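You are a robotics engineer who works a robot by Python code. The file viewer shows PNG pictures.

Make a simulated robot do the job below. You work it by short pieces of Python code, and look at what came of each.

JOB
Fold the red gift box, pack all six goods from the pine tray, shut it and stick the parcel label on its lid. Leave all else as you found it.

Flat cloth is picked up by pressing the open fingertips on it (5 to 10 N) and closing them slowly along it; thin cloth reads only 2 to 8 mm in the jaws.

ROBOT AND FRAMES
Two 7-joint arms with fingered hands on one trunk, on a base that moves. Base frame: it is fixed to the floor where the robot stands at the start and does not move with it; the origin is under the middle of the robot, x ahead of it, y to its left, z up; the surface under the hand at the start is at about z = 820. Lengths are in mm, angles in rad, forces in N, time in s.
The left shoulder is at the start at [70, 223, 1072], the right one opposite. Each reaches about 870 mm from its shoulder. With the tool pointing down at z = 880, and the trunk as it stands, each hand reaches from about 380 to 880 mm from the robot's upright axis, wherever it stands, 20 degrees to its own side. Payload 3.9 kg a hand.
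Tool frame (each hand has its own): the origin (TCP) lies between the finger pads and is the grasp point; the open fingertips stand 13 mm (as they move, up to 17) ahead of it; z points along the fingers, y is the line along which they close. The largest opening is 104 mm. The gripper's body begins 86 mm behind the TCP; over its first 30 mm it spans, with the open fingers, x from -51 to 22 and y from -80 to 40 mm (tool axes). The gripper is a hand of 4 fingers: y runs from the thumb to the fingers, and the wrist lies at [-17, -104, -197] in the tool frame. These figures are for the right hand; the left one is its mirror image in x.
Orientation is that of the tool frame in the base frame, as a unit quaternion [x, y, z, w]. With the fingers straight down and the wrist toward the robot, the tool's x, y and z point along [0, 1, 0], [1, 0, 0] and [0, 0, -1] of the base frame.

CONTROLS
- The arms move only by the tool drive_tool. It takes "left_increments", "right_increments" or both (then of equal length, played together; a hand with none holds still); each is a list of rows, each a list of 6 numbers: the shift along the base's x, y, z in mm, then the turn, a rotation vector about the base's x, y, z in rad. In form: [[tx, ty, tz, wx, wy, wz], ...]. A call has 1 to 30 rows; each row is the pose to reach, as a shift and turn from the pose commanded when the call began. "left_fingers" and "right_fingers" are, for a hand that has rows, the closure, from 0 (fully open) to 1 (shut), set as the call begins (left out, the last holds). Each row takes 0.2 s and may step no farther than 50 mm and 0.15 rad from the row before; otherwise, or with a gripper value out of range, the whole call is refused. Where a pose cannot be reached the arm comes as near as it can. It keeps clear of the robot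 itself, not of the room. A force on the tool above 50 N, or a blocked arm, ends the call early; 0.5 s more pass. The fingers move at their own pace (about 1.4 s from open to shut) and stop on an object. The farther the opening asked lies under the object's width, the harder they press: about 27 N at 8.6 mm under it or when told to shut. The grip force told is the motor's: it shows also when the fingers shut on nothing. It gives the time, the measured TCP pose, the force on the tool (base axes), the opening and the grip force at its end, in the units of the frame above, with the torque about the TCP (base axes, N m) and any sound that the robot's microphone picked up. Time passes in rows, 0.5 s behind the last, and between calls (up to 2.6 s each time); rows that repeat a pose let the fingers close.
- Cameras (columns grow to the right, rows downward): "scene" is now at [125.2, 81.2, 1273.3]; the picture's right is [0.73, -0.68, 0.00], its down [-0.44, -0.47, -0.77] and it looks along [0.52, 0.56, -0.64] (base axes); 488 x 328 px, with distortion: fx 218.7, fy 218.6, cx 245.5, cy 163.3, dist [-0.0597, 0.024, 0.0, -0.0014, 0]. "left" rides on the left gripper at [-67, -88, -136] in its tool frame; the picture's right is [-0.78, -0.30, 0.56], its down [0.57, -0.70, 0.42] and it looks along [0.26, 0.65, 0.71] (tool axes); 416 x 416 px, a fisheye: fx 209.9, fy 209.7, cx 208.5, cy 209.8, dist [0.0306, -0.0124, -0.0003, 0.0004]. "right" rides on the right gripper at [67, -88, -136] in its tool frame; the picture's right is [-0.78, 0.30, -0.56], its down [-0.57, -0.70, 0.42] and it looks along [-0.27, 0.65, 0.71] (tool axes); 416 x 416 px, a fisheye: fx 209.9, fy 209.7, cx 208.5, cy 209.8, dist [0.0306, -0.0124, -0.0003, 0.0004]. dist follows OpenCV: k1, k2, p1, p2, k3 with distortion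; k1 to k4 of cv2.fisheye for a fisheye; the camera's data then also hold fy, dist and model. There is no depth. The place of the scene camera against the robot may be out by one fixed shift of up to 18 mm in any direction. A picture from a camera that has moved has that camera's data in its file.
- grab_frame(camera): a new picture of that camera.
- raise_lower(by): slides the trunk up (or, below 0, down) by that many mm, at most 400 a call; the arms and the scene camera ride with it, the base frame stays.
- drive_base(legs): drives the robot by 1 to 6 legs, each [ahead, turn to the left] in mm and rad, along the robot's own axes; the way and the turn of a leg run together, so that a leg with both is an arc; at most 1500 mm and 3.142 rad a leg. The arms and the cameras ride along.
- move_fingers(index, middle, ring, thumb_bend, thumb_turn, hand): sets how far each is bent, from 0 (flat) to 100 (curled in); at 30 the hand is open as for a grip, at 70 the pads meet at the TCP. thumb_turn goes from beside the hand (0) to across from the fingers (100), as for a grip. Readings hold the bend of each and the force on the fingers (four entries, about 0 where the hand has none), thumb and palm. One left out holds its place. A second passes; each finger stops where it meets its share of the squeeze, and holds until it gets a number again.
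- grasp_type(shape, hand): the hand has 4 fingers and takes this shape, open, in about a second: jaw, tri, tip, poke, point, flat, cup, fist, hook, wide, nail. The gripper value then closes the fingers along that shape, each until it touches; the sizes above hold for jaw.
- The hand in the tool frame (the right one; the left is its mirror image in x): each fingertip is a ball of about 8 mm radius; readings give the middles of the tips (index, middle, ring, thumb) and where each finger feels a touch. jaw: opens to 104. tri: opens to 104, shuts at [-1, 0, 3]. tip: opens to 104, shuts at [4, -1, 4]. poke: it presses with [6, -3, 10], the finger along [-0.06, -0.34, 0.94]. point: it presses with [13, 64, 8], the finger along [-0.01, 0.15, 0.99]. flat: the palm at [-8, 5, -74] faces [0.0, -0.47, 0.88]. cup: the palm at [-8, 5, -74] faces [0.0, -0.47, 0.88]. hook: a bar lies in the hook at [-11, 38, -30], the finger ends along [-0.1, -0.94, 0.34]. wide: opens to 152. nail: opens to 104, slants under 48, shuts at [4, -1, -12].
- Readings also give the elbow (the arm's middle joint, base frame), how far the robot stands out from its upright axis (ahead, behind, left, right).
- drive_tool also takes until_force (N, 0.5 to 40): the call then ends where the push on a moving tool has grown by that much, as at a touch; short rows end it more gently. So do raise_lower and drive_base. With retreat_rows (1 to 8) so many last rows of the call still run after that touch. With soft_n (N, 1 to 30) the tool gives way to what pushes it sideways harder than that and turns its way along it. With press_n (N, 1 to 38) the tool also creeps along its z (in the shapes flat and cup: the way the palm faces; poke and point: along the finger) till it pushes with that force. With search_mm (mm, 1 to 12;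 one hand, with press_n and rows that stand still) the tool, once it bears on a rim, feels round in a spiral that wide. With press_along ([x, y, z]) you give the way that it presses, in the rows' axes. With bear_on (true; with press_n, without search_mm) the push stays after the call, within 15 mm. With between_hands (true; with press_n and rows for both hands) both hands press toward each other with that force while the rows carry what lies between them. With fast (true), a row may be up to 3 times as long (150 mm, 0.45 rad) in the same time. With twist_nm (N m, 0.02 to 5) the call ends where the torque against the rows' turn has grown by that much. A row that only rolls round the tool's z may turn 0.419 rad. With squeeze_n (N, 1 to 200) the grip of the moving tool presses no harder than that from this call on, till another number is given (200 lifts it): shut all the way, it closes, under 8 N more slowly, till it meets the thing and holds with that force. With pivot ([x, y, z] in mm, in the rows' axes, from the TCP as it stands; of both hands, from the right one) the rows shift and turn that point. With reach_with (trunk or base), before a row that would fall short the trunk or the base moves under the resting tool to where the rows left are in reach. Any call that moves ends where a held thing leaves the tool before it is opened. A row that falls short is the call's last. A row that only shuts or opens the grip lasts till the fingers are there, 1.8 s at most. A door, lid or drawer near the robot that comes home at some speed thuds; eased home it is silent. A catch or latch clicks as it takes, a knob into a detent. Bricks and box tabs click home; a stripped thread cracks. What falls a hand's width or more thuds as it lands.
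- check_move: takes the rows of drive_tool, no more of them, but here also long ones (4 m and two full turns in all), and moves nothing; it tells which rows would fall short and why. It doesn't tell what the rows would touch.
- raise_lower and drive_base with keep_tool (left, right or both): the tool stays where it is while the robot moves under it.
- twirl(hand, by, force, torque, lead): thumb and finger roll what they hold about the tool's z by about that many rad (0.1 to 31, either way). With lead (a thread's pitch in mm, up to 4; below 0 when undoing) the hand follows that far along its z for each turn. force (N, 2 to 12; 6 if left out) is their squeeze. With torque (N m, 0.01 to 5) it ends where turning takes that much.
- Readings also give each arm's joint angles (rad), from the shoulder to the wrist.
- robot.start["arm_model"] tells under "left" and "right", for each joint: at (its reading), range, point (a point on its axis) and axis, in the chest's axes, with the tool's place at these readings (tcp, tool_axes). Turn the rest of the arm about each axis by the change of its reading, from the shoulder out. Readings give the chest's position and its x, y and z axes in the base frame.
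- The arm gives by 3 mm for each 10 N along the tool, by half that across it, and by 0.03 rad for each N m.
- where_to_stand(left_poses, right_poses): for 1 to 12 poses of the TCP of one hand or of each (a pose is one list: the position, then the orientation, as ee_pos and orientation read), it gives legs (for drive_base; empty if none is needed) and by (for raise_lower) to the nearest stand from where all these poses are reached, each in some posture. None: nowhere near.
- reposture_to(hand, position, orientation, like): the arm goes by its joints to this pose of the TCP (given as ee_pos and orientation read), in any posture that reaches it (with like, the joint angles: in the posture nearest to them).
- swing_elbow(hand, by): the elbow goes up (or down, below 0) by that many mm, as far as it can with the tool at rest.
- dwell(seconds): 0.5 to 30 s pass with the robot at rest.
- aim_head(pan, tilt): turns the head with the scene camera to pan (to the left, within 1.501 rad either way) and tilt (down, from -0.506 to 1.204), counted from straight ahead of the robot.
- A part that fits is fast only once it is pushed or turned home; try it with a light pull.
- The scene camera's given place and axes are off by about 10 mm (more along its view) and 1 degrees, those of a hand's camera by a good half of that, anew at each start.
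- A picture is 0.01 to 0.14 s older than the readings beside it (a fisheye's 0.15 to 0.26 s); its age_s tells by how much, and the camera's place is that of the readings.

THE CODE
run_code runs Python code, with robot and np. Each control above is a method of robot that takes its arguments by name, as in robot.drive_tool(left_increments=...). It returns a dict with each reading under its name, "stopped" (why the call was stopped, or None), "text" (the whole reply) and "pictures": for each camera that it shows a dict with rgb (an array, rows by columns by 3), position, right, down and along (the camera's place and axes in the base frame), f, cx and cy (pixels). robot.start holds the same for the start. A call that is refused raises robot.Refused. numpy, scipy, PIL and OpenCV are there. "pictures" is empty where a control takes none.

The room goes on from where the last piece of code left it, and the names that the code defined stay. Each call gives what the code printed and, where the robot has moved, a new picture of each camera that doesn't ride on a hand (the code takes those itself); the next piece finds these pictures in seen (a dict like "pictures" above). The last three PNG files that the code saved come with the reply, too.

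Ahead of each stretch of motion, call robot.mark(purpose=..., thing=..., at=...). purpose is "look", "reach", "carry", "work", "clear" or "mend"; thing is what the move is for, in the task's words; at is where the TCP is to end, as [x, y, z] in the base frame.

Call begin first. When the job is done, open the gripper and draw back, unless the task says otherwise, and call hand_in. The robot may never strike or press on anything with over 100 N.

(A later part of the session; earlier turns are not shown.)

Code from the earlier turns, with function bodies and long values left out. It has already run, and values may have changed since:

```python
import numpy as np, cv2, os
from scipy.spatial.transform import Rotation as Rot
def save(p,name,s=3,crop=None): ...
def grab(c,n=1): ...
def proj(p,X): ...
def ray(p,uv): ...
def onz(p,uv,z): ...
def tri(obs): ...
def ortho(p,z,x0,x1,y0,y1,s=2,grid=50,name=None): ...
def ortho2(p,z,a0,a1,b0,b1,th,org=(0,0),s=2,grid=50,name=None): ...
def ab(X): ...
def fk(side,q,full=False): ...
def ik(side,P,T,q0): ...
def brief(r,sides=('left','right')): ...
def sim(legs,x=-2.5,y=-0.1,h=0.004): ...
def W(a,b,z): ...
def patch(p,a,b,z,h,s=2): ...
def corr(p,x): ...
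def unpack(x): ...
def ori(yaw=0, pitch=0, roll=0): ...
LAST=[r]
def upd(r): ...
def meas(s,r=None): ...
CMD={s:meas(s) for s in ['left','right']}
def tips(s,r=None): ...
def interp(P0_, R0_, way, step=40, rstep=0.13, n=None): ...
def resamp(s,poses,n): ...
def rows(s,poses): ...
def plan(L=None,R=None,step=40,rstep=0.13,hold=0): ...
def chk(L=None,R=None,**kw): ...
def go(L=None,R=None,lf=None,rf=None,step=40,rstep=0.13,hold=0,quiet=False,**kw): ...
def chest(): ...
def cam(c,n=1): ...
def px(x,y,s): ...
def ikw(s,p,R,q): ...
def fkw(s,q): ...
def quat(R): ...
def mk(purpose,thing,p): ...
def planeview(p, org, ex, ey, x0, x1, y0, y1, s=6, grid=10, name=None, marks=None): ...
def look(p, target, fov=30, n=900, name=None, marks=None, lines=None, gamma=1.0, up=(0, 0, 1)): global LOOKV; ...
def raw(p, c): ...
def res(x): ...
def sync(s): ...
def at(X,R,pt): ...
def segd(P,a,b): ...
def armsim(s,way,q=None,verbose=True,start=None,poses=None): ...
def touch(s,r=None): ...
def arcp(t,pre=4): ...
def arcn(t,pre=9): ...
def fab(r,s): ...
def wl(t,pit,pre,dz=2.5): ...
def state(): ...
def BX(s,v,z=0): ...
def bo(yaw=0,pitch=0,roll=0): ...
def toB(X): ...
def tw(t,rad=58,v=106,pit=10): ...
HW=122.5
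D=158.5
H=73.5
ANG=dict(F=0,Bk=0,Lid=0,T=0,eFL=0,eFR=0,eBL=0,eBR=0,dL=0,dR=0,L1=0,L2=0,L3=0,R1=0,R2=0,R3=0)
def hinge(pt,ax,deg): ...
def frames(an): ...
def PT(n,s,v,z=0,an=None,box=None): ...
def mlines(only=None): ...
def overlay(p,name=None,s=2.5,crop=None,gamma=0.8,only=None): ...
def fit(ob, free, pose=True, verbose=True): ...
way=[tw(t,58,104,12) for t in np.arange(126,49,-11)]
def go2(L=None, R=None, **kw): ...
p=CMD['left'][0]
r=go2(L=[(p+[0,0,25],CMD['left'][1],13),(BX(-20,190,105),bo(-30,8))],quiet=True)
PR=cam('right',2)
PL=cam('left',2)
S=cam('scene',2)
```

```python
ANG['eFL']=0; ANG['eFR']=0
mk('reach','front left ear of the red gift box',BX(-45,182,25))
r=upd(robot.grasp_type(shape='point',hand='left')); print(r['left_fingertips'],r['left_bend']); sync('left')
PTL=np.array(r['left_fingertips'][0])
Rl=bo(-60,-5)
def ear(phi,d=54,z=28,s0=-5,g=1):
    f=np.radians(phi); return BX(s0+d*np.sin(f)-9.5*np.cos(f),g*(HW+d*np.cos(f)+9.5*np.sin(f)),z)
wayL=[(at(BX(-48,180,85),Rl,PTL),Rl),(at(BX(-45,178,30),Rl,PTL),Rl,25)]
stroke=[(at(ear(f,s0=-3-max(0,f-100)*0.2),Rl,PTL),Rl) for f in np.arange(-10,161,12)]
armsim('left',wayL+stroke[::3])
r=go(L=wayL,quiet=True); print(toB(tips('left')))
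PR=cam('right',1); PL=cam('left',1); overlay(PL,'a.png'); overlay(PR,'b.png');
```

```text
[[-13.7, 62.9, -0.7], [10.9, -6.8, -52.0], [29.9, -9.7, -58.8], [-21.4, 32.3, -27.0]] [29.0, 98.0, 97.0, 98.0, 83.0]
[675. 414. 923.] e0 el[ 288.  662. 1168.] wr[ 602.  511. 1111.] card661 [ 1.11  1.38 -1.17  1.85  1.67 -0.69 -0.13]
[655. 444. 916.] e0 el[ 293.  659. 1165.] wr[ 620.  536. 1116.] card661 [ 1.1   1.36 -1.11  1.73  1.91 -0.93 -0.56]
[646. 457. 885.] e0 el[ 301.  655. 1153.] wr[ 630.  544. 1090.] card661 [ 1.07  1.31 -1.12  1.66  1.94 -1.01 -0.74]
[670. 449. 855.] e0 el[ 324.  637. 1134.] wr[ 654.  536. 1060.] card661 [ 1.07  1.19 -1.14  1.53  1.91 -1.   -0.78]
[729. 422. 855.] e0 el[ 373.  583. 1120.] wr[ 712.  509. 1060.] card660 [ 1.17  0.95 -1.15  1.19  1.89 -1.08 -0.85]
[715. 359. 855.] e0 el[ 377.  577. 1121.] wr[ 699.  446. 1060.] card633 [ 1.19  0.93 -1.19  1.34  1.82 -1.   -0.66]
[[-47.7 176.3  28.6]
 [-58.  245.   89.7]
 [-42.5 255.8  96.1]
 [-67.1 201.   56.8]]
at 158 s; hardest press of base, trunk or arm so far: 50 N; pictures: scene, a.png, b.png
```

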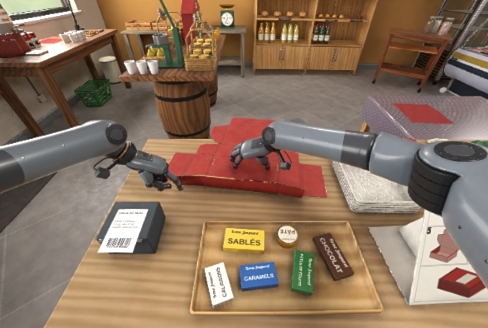

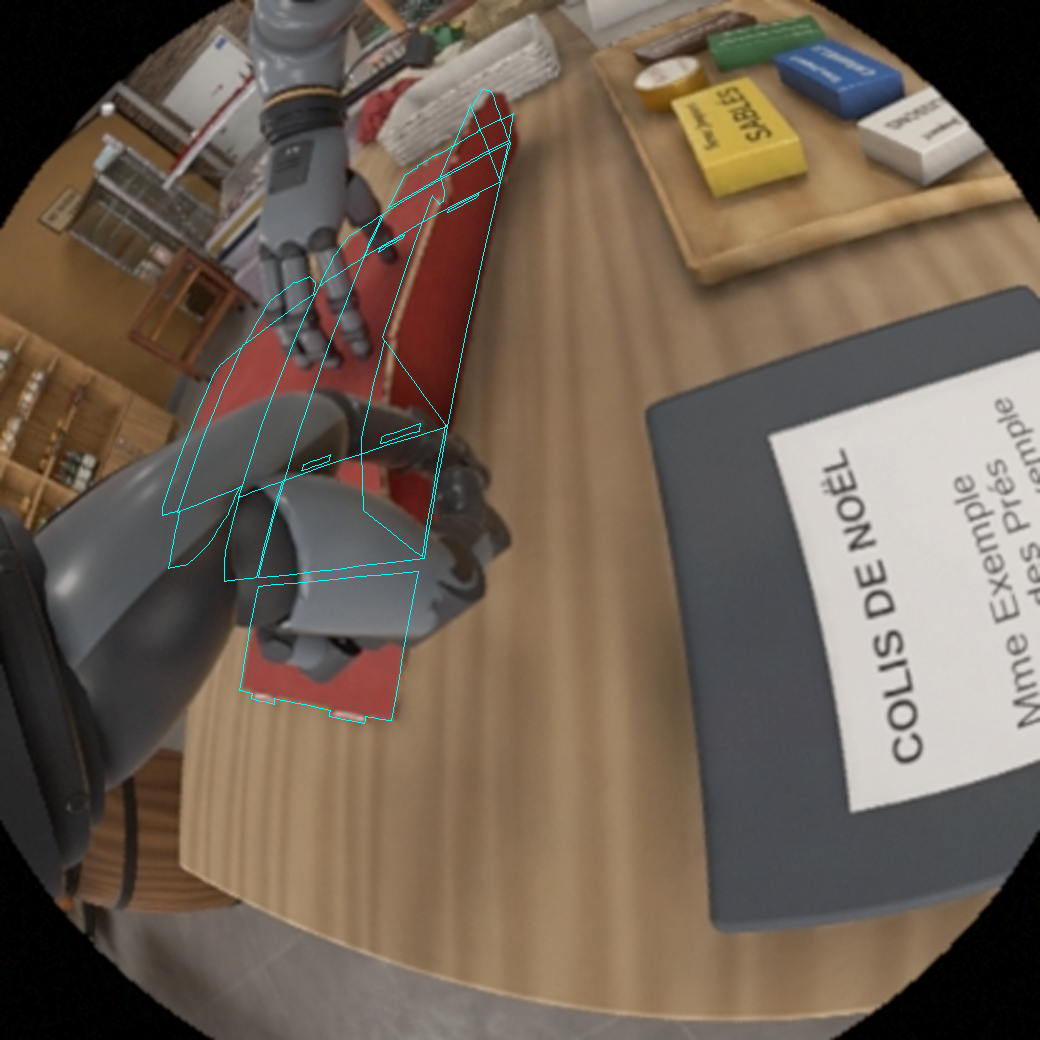

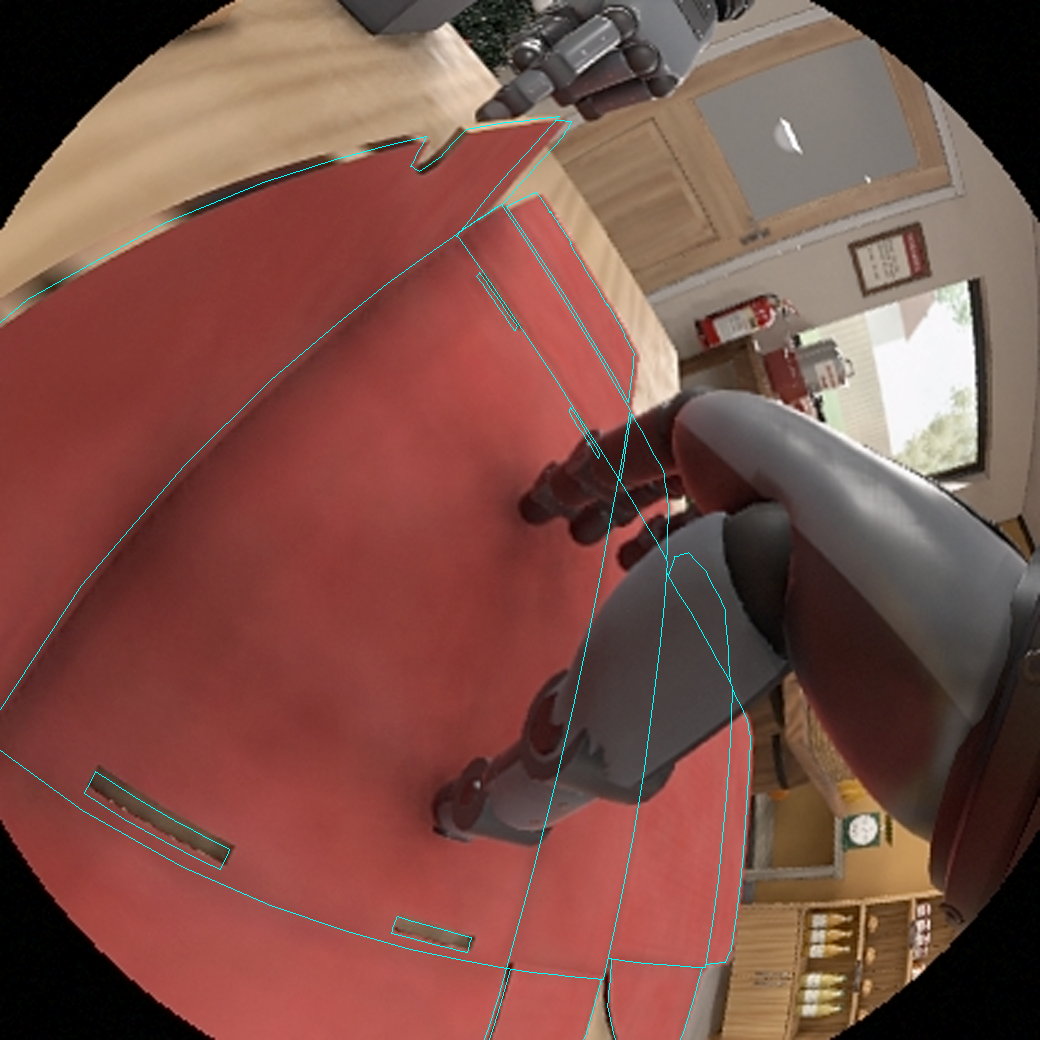

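```python
mk('work','front left ear of the red gift box (fold in)',BX(20,78,42))
def el(f):
    k=np.clip((f-20)/90,0,1); R_=bo(-60-10*k,-5-19*k)
    return (at(ear(f,z=28+12*k,s0=-3-max(0,f-100)*0.3),R_,PTL),R_)
r=go2(L=[el(f) for f in np.arange(-14,143,12)],hold=1,quiet=True); print(r['stopped'],fab(r,'left'),r['left_finger forces'],toB(tips('left')[0]))
PR=cam('right',1); PL=cam('left',1); S=cam('scene',1); ANG['eFL']=140; overlay(PR,'b.png',4,(100,0,320,200)); overlay(S,'c.png',6,(130,110,330,220));
```

```text
None [0.4 0.5 1.1] [0.7, 0.0, 0.0, 0.0, 0.0, 0.0] [23.6 87.3 40.2]
at 161 s; hardest press of base, trunk or arm so far: 50 N; pictures: scene, b.png, c.png
```

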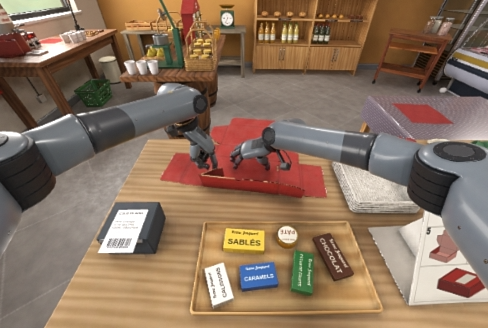

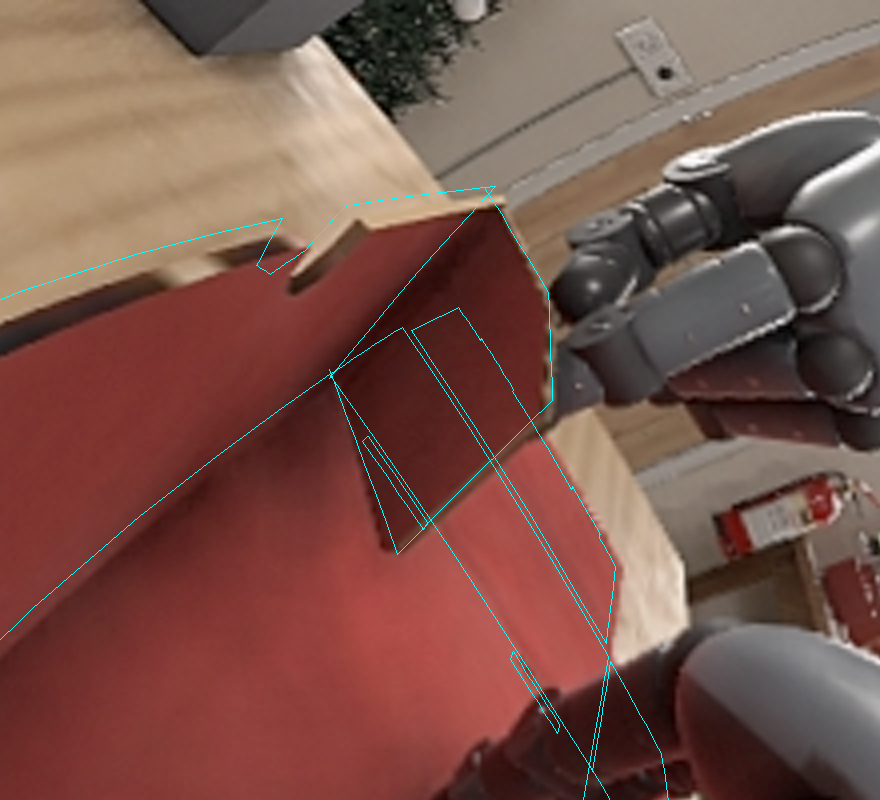

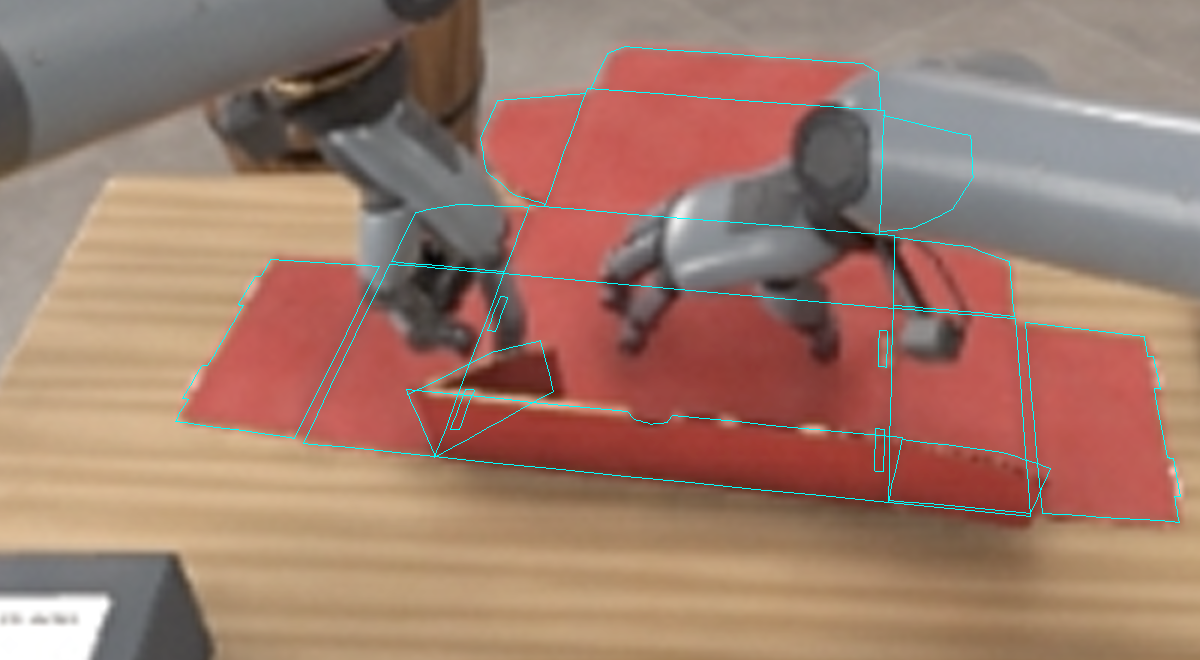

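```python
R_=CMD['left'][1]
r=go2(L=[(at(BX(12,81,40),R_,PTL),R_),(at(BX(2,79,40),R_,PTL),R_),(at(BX(-4,79,40),R_,PTL),R_)],hold=2,quiet=True); print(r['stopped'],fab(r,'left'),r['left_finger forces'],toB(tips('left')[0]))
PR=cam('right',1); S=cam('scene',1); ANG['eFL']=165; overlay(PR,'b.png',4,(100,0,320,200)); overlay(S,'c.png',6,(130,110,330,220));
```

```text
None [1.2 0.  0.4] [1.0, 0.0, 0.0, 0.0, 0.0, 0.0] [-5.4 77.5 39.2]
at 164 s; hardest press of base, trunk or arm so far: 50 N; pictures: scene, b.png, c.png
```

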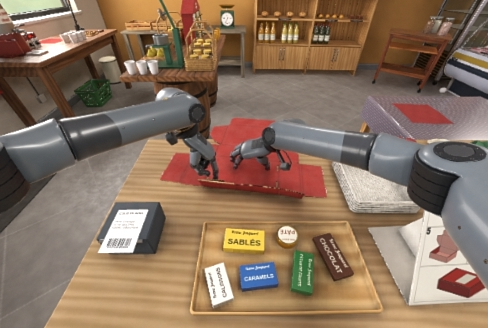

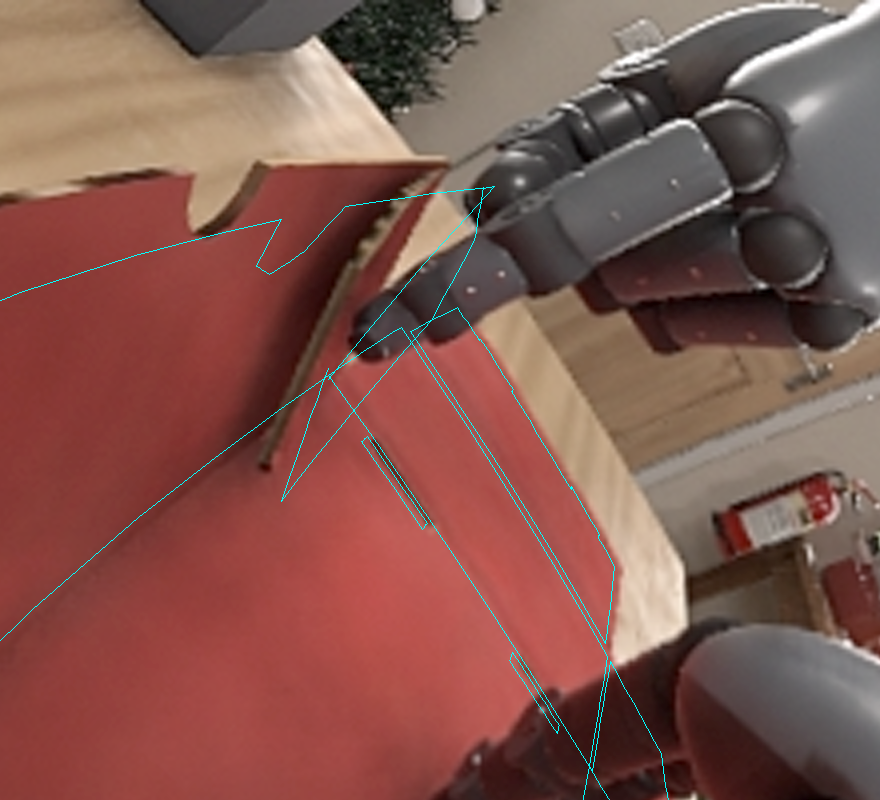

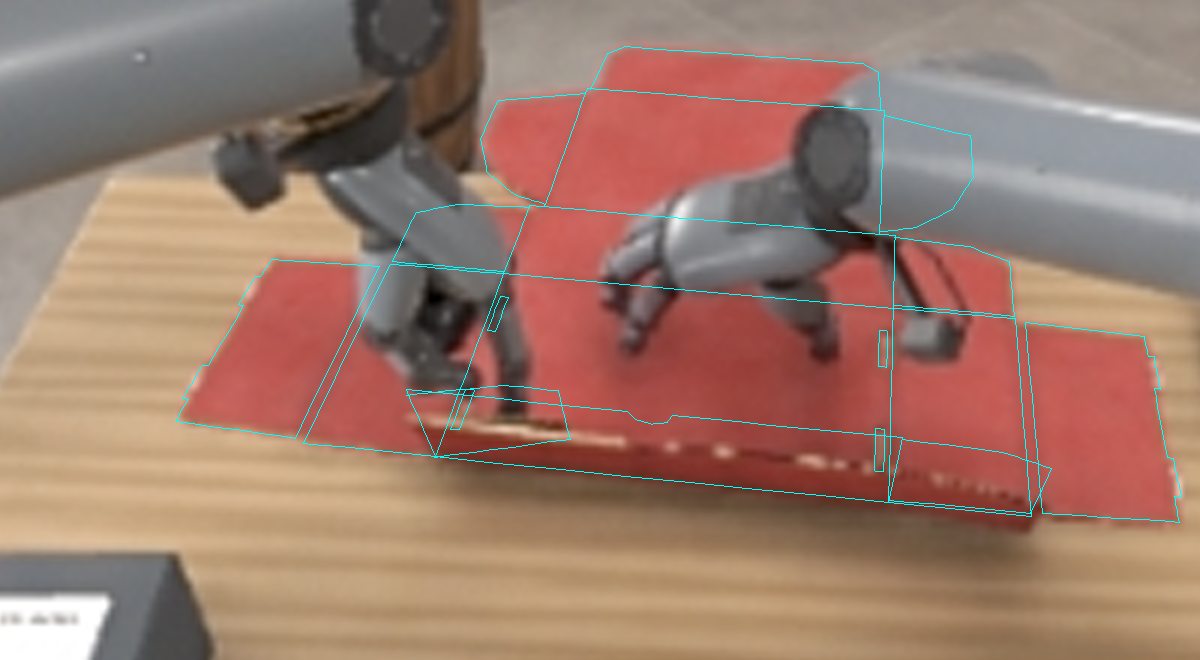

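```python
mk('clear','front left ear of the red gift box',BX(10,150,120))
way=[(at(BX(12,82,40),R_,PTL),R_),(at(BX(30,92,40),R_,PTL),R_),(at(BX(45,115,42),R_,PTL),R_),(at(BX(48,145,55),R_,PTL),R_),(at(BX(40,155,95),bo(-50,-12),PTL),bo(-50,-12)),(BX(-25,140,125),bo(-25,0))]
r=go2(L=way,quiet=True)
PR=cam('right',2); PL=cam('left',2); S=cam('scene',1); ANG['eFL']=85; ANG['F']=65; overlay(PR,'b.png',4,(100,0,320,200)); overlay(PL,'a.png'); overlay(S,'c.png',6,(130,110,330,220));
```

```text
at 168 s; hardest press of base, trunk or arm so far: 50 N; pictures: scene, b.png, a.png, c.png
```

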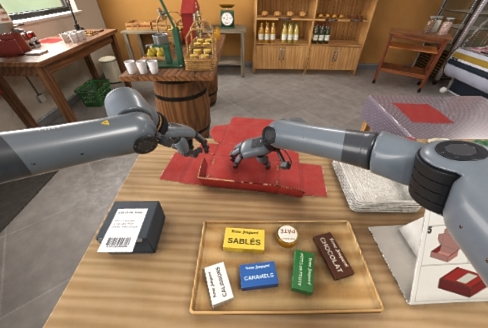

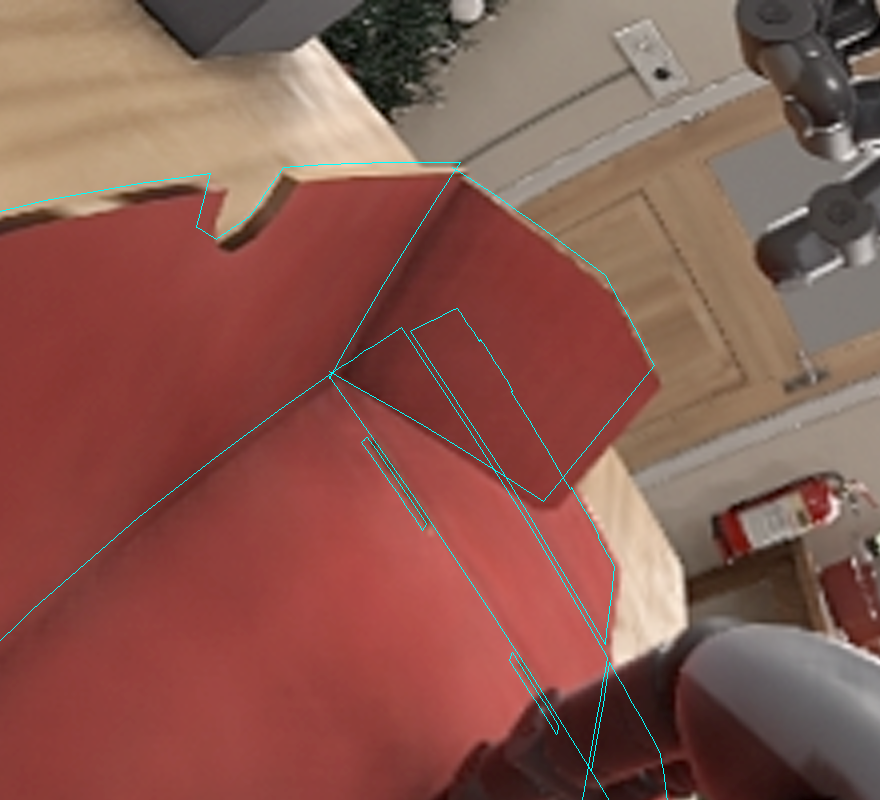

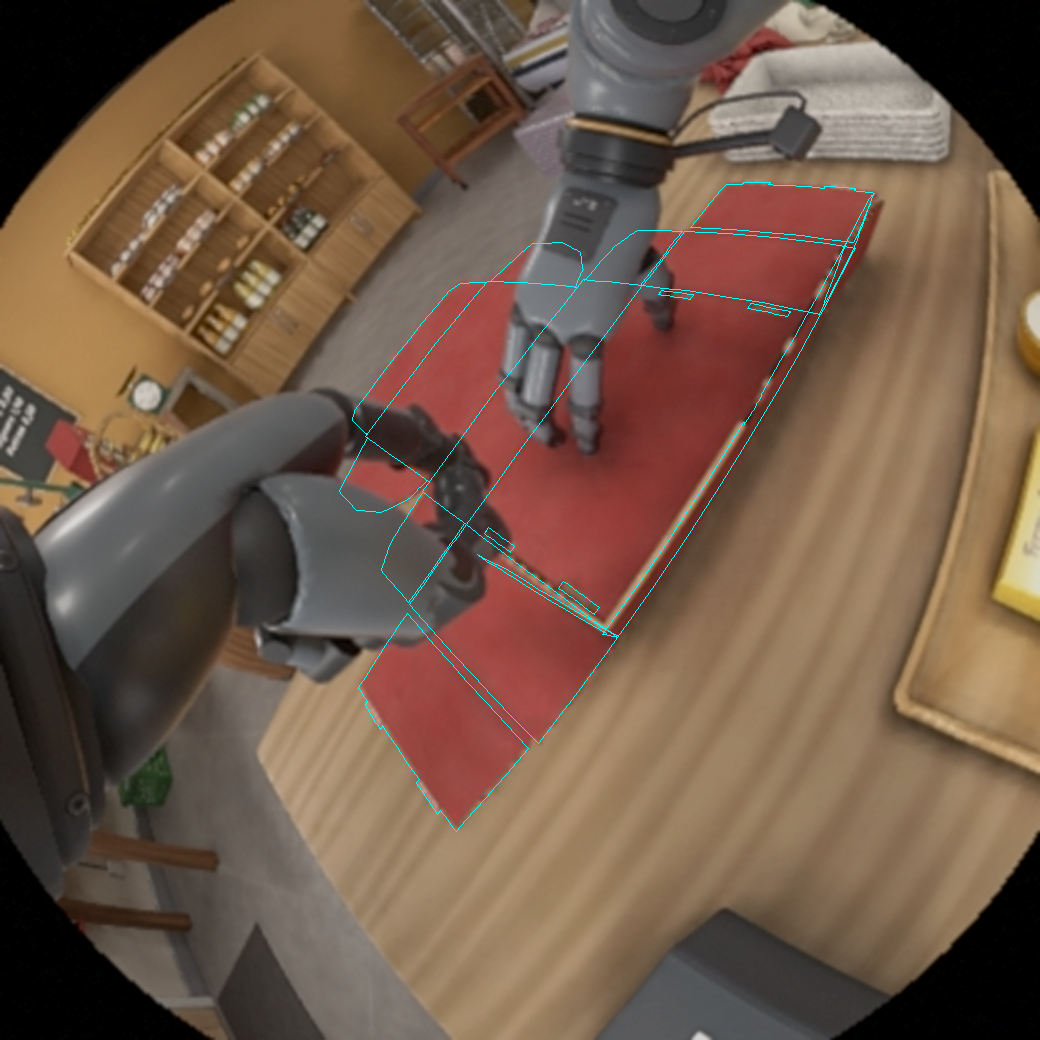

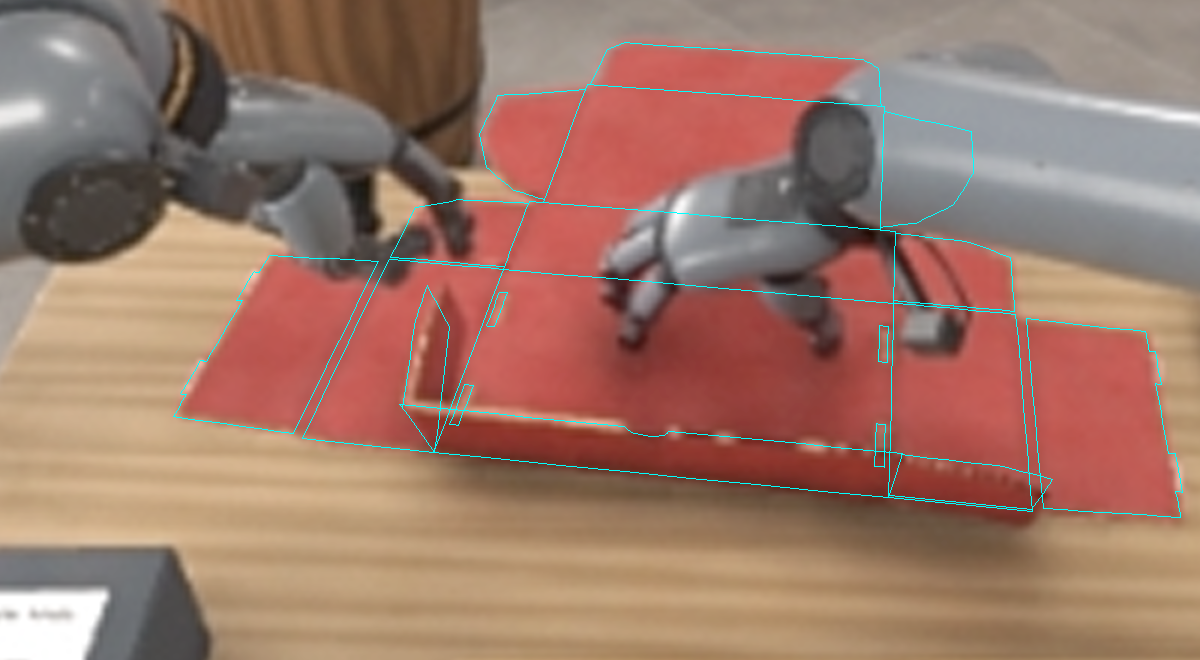

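```python
ANG['eFL']=90; ANG['F']=66
mk('reach','front wall of the red gift box',BX(-13,8,30))
r=upd(robot.grasp_type(shape='jaw',hand='left')); sync('left'); sync('right')
p=CMD['right'][0]; Rr=CMD['right'][1]
Rl=bo(0,15)
wayR=[(p+[0,0,30],Rr,15),(p+[0,-10,95],bo(85,0,-15)),([640,20,945],ori(62,-5))]
armsim('right',wayR)
wayL=[(BX(-28,120,125),bo(-18,4)),(BX(-30,90,122),bo(-10,8)),(BX(-34,10,110),Rl)]
r=go(L=wayL,R=wayR,lf=0.5,quiet=True); sync('right')
r=go(L=[(BX(-13,8,30),Rl,20)],quiet=True)
PL=cam('left',1); PR=cam('right',1); overlay(PL,'a.png'); overlay(PR,'b.png'); print(toB(tips('left')),ab(r['right_elbow']))
```

```text
[777. 171. 865.] e0 el[ 418. -106. 1147.] wr[ 709.   68. 1052.] card94 [ 1.43  0.65 -1.5   1.2   1.9  -0.59 -0.88]
[777. 166. 898.] e0 el[ 418. -107. 1167.] wr[ 714.   68. 1088.] card107 [ 1.49  0.68 -1.5   1.2   1.92 -0.67 -0.81]
[777. 161. 930.] e0 el[ 418. -106. 1184.] wr[ 719.   67. 1124.] card123 [ 1.55  0.69 -1.49  1.19  1.94 -0.75 -0.75]
[742. 126. 934.] e0 el[ 400. -148. 1202.] wr[ 692.   35. 1132.] card119 [ 1.57  0.86 -1.54  1.41  1.94 -0.74 -0.61]
[708.  91. 938.] e0 el[ 377. -184. 1216.] wr[ 666.    2. 1138.] card116 [ 1.58  1.01 -1.57  1.58  1.95 -0.75 -0.5 ]
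[674.  55. 941.] e0 el[ 350. -214. 1227.] wr[ 640.  -31. 1144.] card111 [ 1.59  1.16 -1.59  1.72  1.96 -0.77 -0.43]
[640.  20. 945.] e0 el[ 321. -240. 1236.] wr[ 614.  -65. 1150.] card105 [ 1.6   1.29 -1.61  1.83  1.99 -0.8  -0.38]
[[ 19.1  -3.2  35.9]
 [ 20.   17.4  36.6]
 [ 19.9  38.8  40.3]
 [-46.4   7.1  19.4]] [ 319.9 -240.5 1237.5]
at 173 s; hardest press of base, trunk or arm so far: 50 N; pictures: scene, a.png, b.png
```

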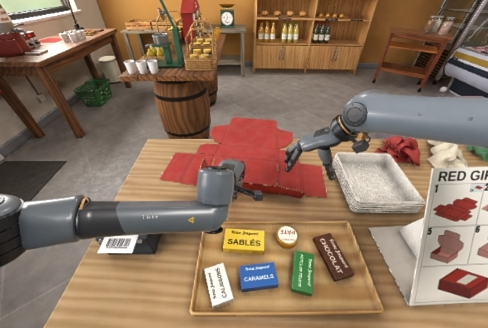

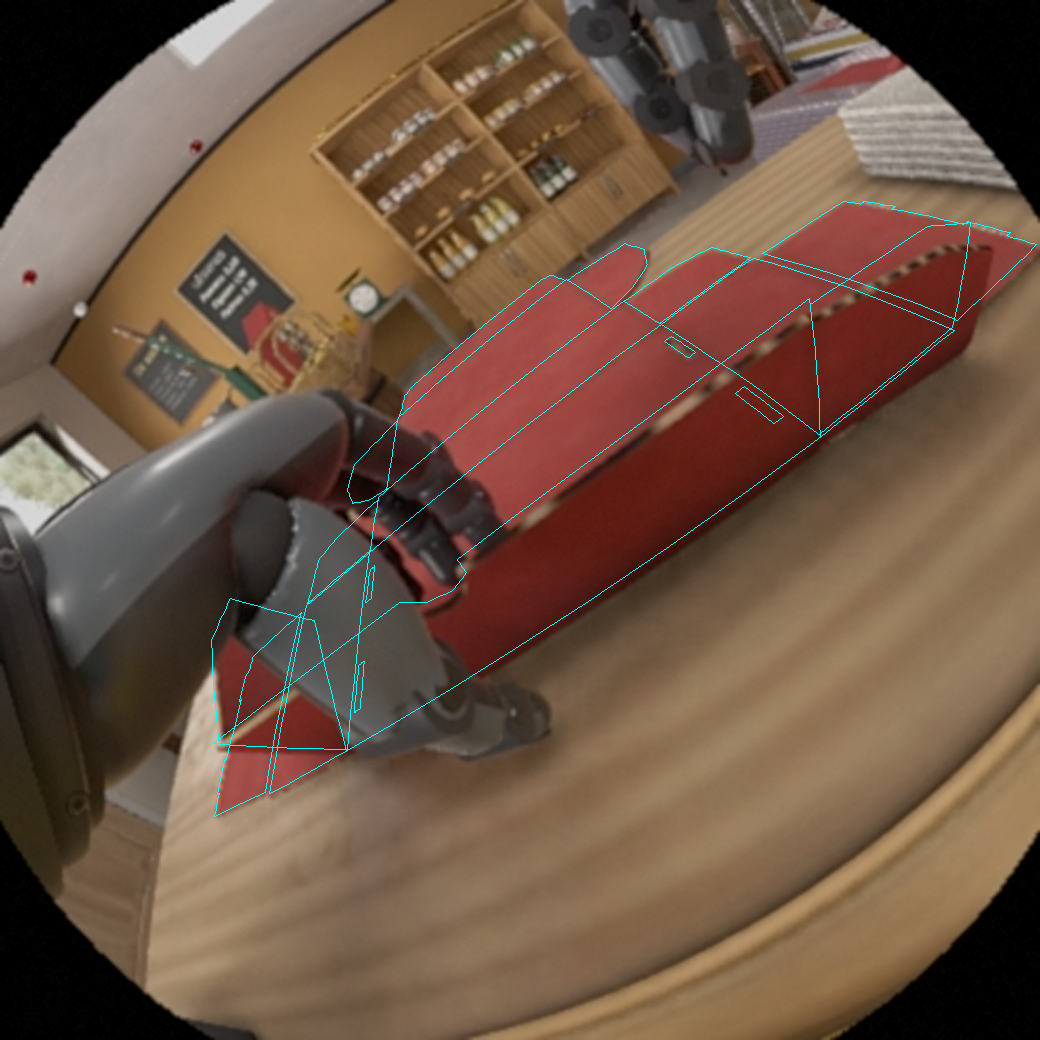

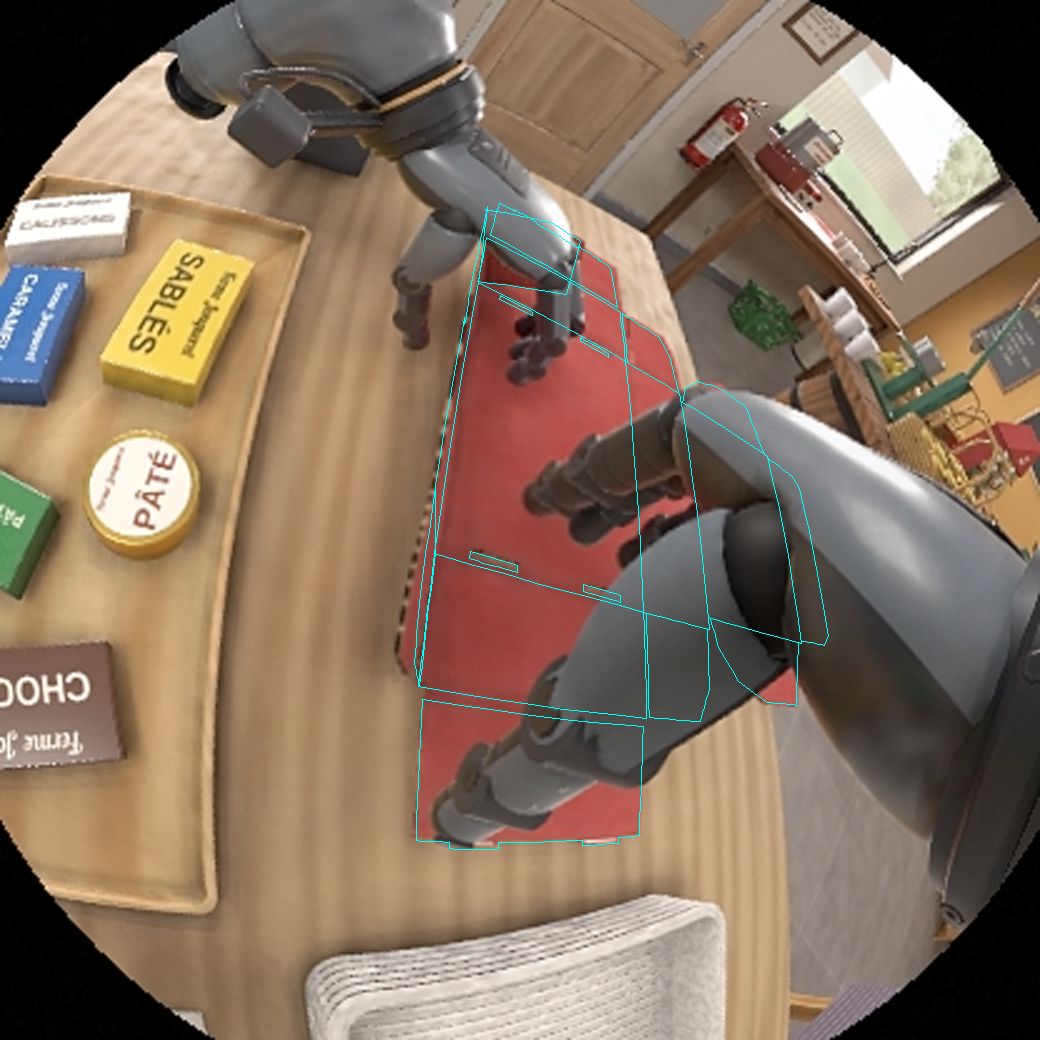

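```python
r=go(L=[CMD['left']]*4,lf=1.0); print(toB(tips('left')))
BOX=dict(o=np.array([590.,262.]),psi=0.0)
mk('carry','red gift box blank (draw it nearer)',BX(-4,8,32))
r=go(L=[(BX(-4,8,32),bo(0,6),14)],rstep=0.03,hold=1)
r=upd(robot.grasp_type(shape='point',hand='right')); PTR=np.array(r['right_fingertips'][0]); print(r['right_fingertips'])
PL=cam('left',1); PR=cam('right',2); S=cam('scene',2); ANG['F']=82; ANG['eFR']=-6; overlay(PL,'a.png'); overlay(PR,'b.png'); overlay(S,'c.png',4,(70,90,370,260));
```

```text
t 176.4 stopped None
left abz [666.1 218.  853.2] F [ 0.1 -0.7  0. ] T [0.06, -0.01, -0.08] w 0.0 gf 27.3 ff [11.7, 9.1, 4.6, 0.0, 25.3, 0.0]
  > left_mean force: [-0.04, -0.14, 0.15]
  > left_touch: [[-6.9, 1.1, 3.3], [10.9, 0.8, 5.1], [29.5, -0.3, 0.4], [1.2, -1.8, 1.4]]
  > right_mean force: [-0.02, -0.08, -0.1]
  > left joints allow a turn about the tool's z of: [1.222, -1.92]
  > hardest press of base, trunk or arm so far: 50 N
  > stops so far: 1
[[ -5.7  -1.3  29.4]
 [ -4.7  17.4  26.8]
 [ -7.1  35.7  32.4]
 [-19.6   7.5  25.7]]
t 178.6 stopped None
left abz [587.3 269.5 855.7] F [ 0.3 -0.7 -1.1] T [-0.02, -0.03, -0.04] w 0.0 gf 26.6 ff [13.0, 8.9, 2.9, 0.1, 25.2, 0.0]
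  > left_touch: [[-6.1, 1.0, 4.0], [11.6, -0.7, 4.7], [29.8, -1.5, -0.7], [1.2, -2.3, 1.3]]
  > left joints allow a turn about the tool's z of: [1.047, -1.396]
  > hardest press of base, trunk or arm so far: 50 N
  > stops so far: 1
[[13.3, 60.7, 1.4], [-11.1, -7.1, -53.1], [-30.0, -10.2, -56.3], [19.7, 32.4, -26.7]]
at 180 s; hardest press of base, trunk or arm so far: 50 N; pictures: scene, a.png, b.png, c.png
```

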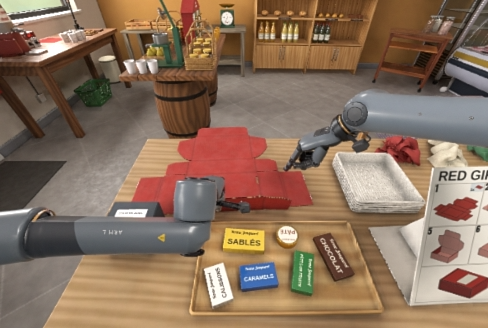

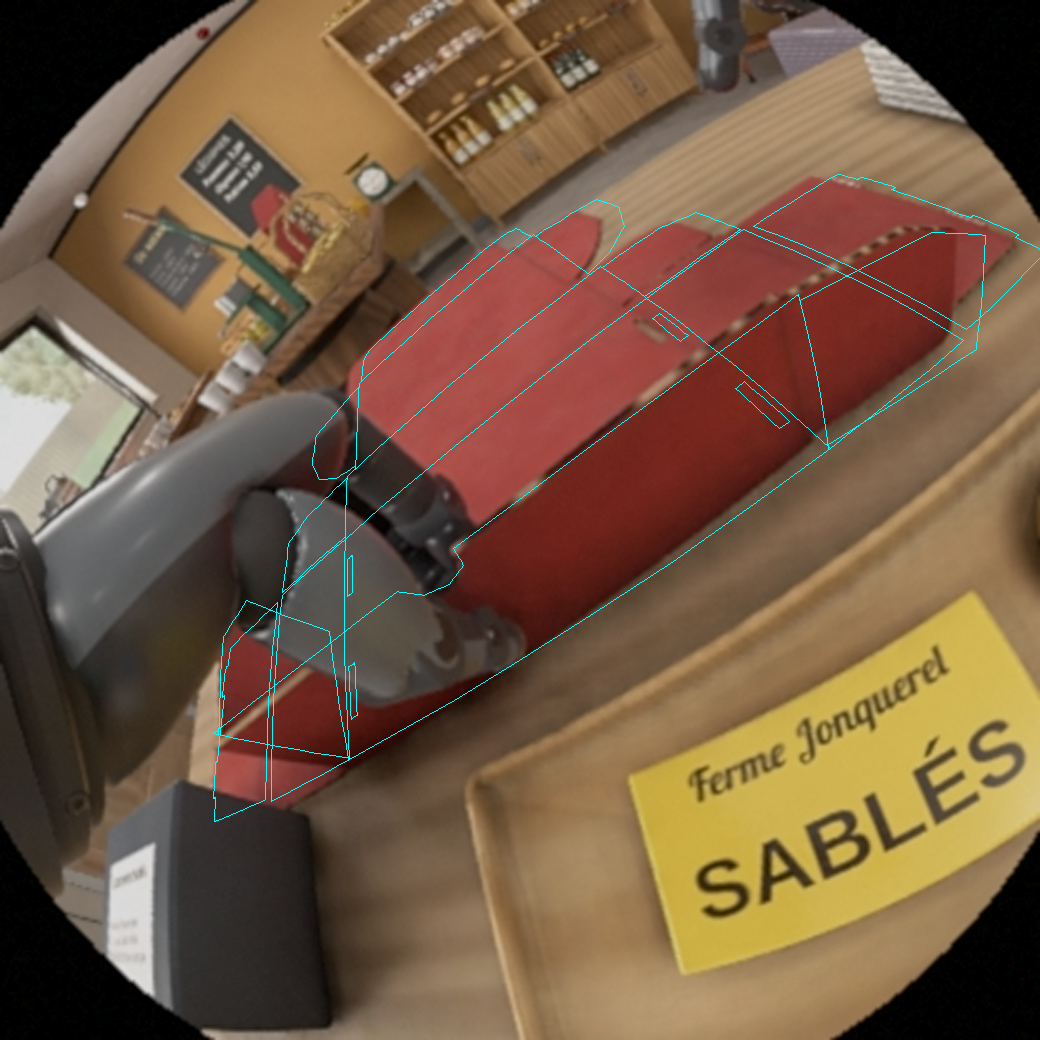

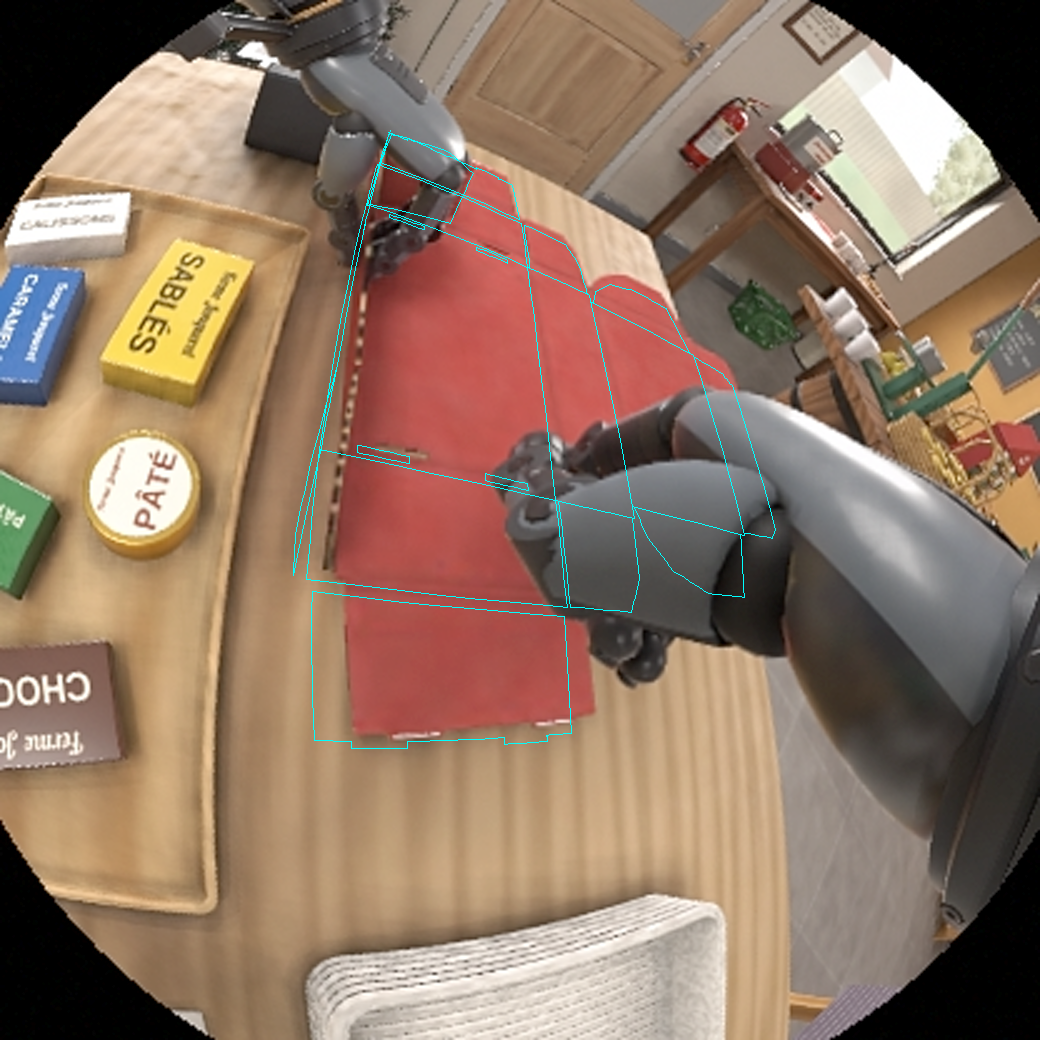

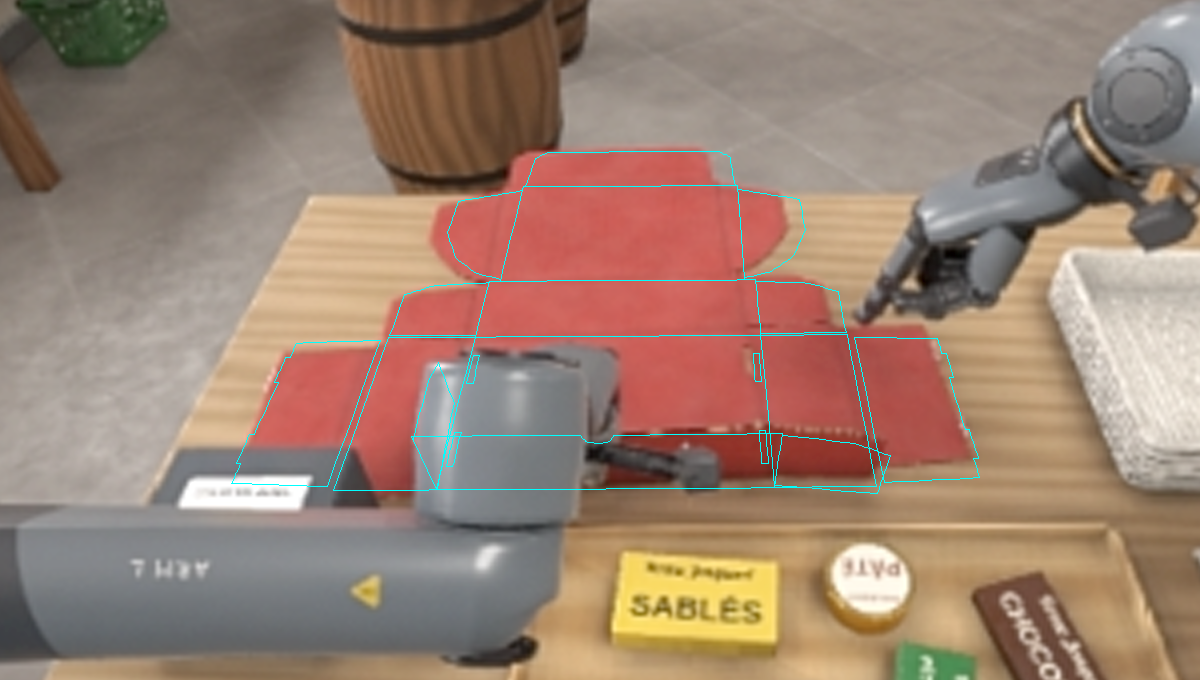

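```python
fit([(PR,px(352,735,2.5),'R3',6,-274.5),(PR,px(594,712,2.5),'R3',D-6,-274.5),(S,px(100*0+70*4+284,90*4+351,4),'L3',D-6,274.5),(S,px(280+431,360+236,4),'dL',D+H+75,176),(PL,px(652,331,2.5),'base',120.5,-117),(PL,px(813,178,2.5),'R3',D-6,-274.5),(PL,px(783,308,2.5),'F',-H,-HW,-1.5)],['F'])
print(ab(LAST[0]['left_elbow']))
dpsi=-BOX['psi']; pL,RL=CMD['left']; Rz=Rot.from_euler('z',dpsi,degrees=True).as_matrix()
o=np.r_[BOX['o'],pL[2]]; o2=pL+Rz@(o-pL); BOX=dict(o=o2[:2],psi=0.0); print(BOX)
def er(f):
    k=np.clip((f-20)/90,0,1); R_=bo(60+10*k,-5-19*k)
    return (at(ear(f,z=28+12*k,s0=-3-max(0,f-100)*0.06,g=-1),R_,PTR),R_)
Rr=bo(60,-5); sync('right')
wayR=[(at(BX(-30,-180,90),Rr,PTR),Rr),(at(BX(-29,-178,30),Rr,PTR),Rr,25)]
armsim('right',wayR+[er(f) for f in (0,45,90,135,175)],verbose=2)
```

```text
[595.6 266.1   2.3] {'F': np.float64(76.1)} [-1.3 -1.6 -1.1  0.6 -0.4 -0.9 -0.2 -0.7 -2.1 -0.7 -1.7 -0.8  1.2 -1.6]
[ 343.9  611.  1086.4]
{'o': array([595.48110041, 265.74334586]), 'psi': 0.0}
[593.  23. 928.] e0 el[ 295. -259. 1241.] wr[ 566.  -61. 1133.] card89 [ 1.61  1.41 -1.68  2.06  1.86 -0.71 -0.24]
[547.  27. 919.] e0 el[ 267. -274. 1242.] wr[ 518.  -57. 1124.] card86 [ 1.6   1.52 -1.72  2.26  1.71 -0.66 -0.09]
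[547.  28. 889.] e0 el[ 277. -272. 1233.] wr[ 518.  -56. 1094.] card69 [ 1.55  1.48 -1.76  2.24  1.62 -0.6  -0.05]
[548.  29. 859.] e0 el[ 287. -269. 1221.] wr[ 519.  -55. 1064.] card57 [ 1.5   1.44 -1.79  2.21  1.53 -0.54 -0.01]
[564.  30. 857.] e0 el[ 298. -263. 1218.] wr[ 535.  -53. 1062.] card51 [ 1.5   1.39 -1.78  2.15  1.58 -0.54 -0.05]
[609.  39. 866.] e0 el[ 339. -232. 1215.] wr[ 593.  -29. 1078.] card66 [ 1.53  1.22 -1.71  1.93  1.75 -0.71 -0.19]
[623.  58. 874.] e0 el[ 363. -205. 1216.] wr[ 617.    6. 1091.] card90 [ 1.57  1.1  -1.69  1.82  1.79 -0.82 -0.21]
[637.  76. 882.] e0 el[ 385. -174. 1216.] wr[ 641.   40. 1102.] card111 [ 1.6   0.97 -1.68  1.69  1.83 -0.93 -0.25]
[629. 119. 888.] e0 el[ 403. -139. 1220.] wr[ 640.   98. 1110.] card138 [ 1.65  0.85 -1.68  1.65  1.82 -1.01 -0.18]
[596. 140. 888.] e0 el[ 400. -141. 1229.] wr[ 606.  120. 1110.] card147 [ 1.68  0.86 -1.7   1.78  1.77 -0.98 -0.05]
at 180 s; hardest press of base, trunk or arm so far: 50 N; pictures: none, as the robot has not moved
```

```python
def er(f):
    k=np.clip((f-20)/90,0,1); R_=bo(55+12*k,-24)
    return (at(ear(f,d=57,z=33+8*k,s0=-8,g=-1),R_,PTR),R_)
Rr=bo(55,-24)
wayR=[(at(BX(-30,-183,100),Rr,PTR),Rr),(at(BX(-33,-181,33),Rr,PTR),Rr,25)]
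armsim('right',wayR+[er(f) for f in (0,45,90,135,175)],verbose=2)
mk('reach','front right ear of the red gift box',wayR[-1][0])
r=go(L=[(pL+[0,0,-2],Rz@RL),(pL+[0,0,-4],Rz@RL)],R=wayR)
PL=cam('left',1); ANG['F']=78; overlay(PL,'a.png'); print(ab(r['right_elbow']))
```

```text
[608.  23. 941.] e0 el[ 316. -241. 1248.] wr[ 591.  -41. 1154.] card114 [ 1.67  1.32 -1.68  1.96  1.88 -0.85 -0.19]
[576.  27. 945.] e0 el[ 313. -239. 1258.] wr[ 570.  -17. 1163.] card129 [ 1.72  1.33 -1.71  2.06  1.81 -0.93 -0.02]
[545.  30. 948.] e0 el[ 313. -235. 1267.] wr[ 550.    8. 1170.] card146 [ 1.78  1.32 -1.74  2.14  1.78 -1.03  0.12]
[543.  31. 915.] e0 el[ 321. -234. 1256.] wr[ 548.    9. 1137.] card125 [ 1.73  1.29 -1.78  2.14  1.7  -0.97  0.15]
[542.  32. 881.] e0 el[ 330. -231. 1244.] wr[ 547.   10. 1103.] card105 [ 1.67  1.26 -1.82  2.13  1.62 -0.91  0.19]
[557.  34. 881.] e0 el[ 338. -224. 1242.] wr[ 562.   11. 1103.] card104 [ 1.67  1.22 -1.8   2.07  1.65 -0.91  0.15]
[604.  43. 884.] e0 el[ 364. -199. 1232.] wr[ 610.   20. 1106.] card108 [ 1.64  1.1  -1.75  1.86  1.75 -0.95 -0.01]
[633.  79. 888.] e0 el[ 390. -164. 1222.] wr[ 641.   57. 1110.] card124 [ 1.63  0.94 -1.7   1.68  1.81 -1.   -0.14]
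[625. 121. 889.] e0 el[ 402. -141. 1222.] wr[ 635.  100. 1111.] card139 [ 1.65  0.85 -1.68  1.67  1.8  -1.   -0.1 ]
[593. 143. 889.] e0 el[ 400. -141. 1229.] wr[ 602.  123. 1111.] card148 [ 1.68  0.87 -1.7   1.8   1.75 -0.97  0.03]
t 182.5 stopped None
left abz [588.2 268.  853.6] F [0.6 2.2 5.9] T [0.01, 0.01, 0.0] w 0.0 gf 26.3 ff [15.7, 9.9, 2.2, 0.0, 27.0, 0.1]
right abz [541.2  33.1 881. ] F [ 0.1 -0.2 -0.4] T [-0.01, 0.05, -0.02] w 0.0 gf 0.1 ff [0.0, 0.0, 0.0, 0.0, 0.0, 0.1]
  > left_touch: [[-8.7, 1.1, 3.7], [11.7, -0.5, 3.3], [29.5, -1.7, 0.2], [0.7, -2.6, 1.8]]
  > left joints allow a turn about the tool's z of: [1.047, -1.571]
  > right joints allow a turn about the tool's z of: [1.92, -3.142]
  > hardest press of base, trunk or arm so far: 50 N
  > stops so far: 1
[ 332.2 -229.1 1244.7]
at 183 s; hardest press of base, trunk or arm so far: 50 N; pictures: scene, a.png
```

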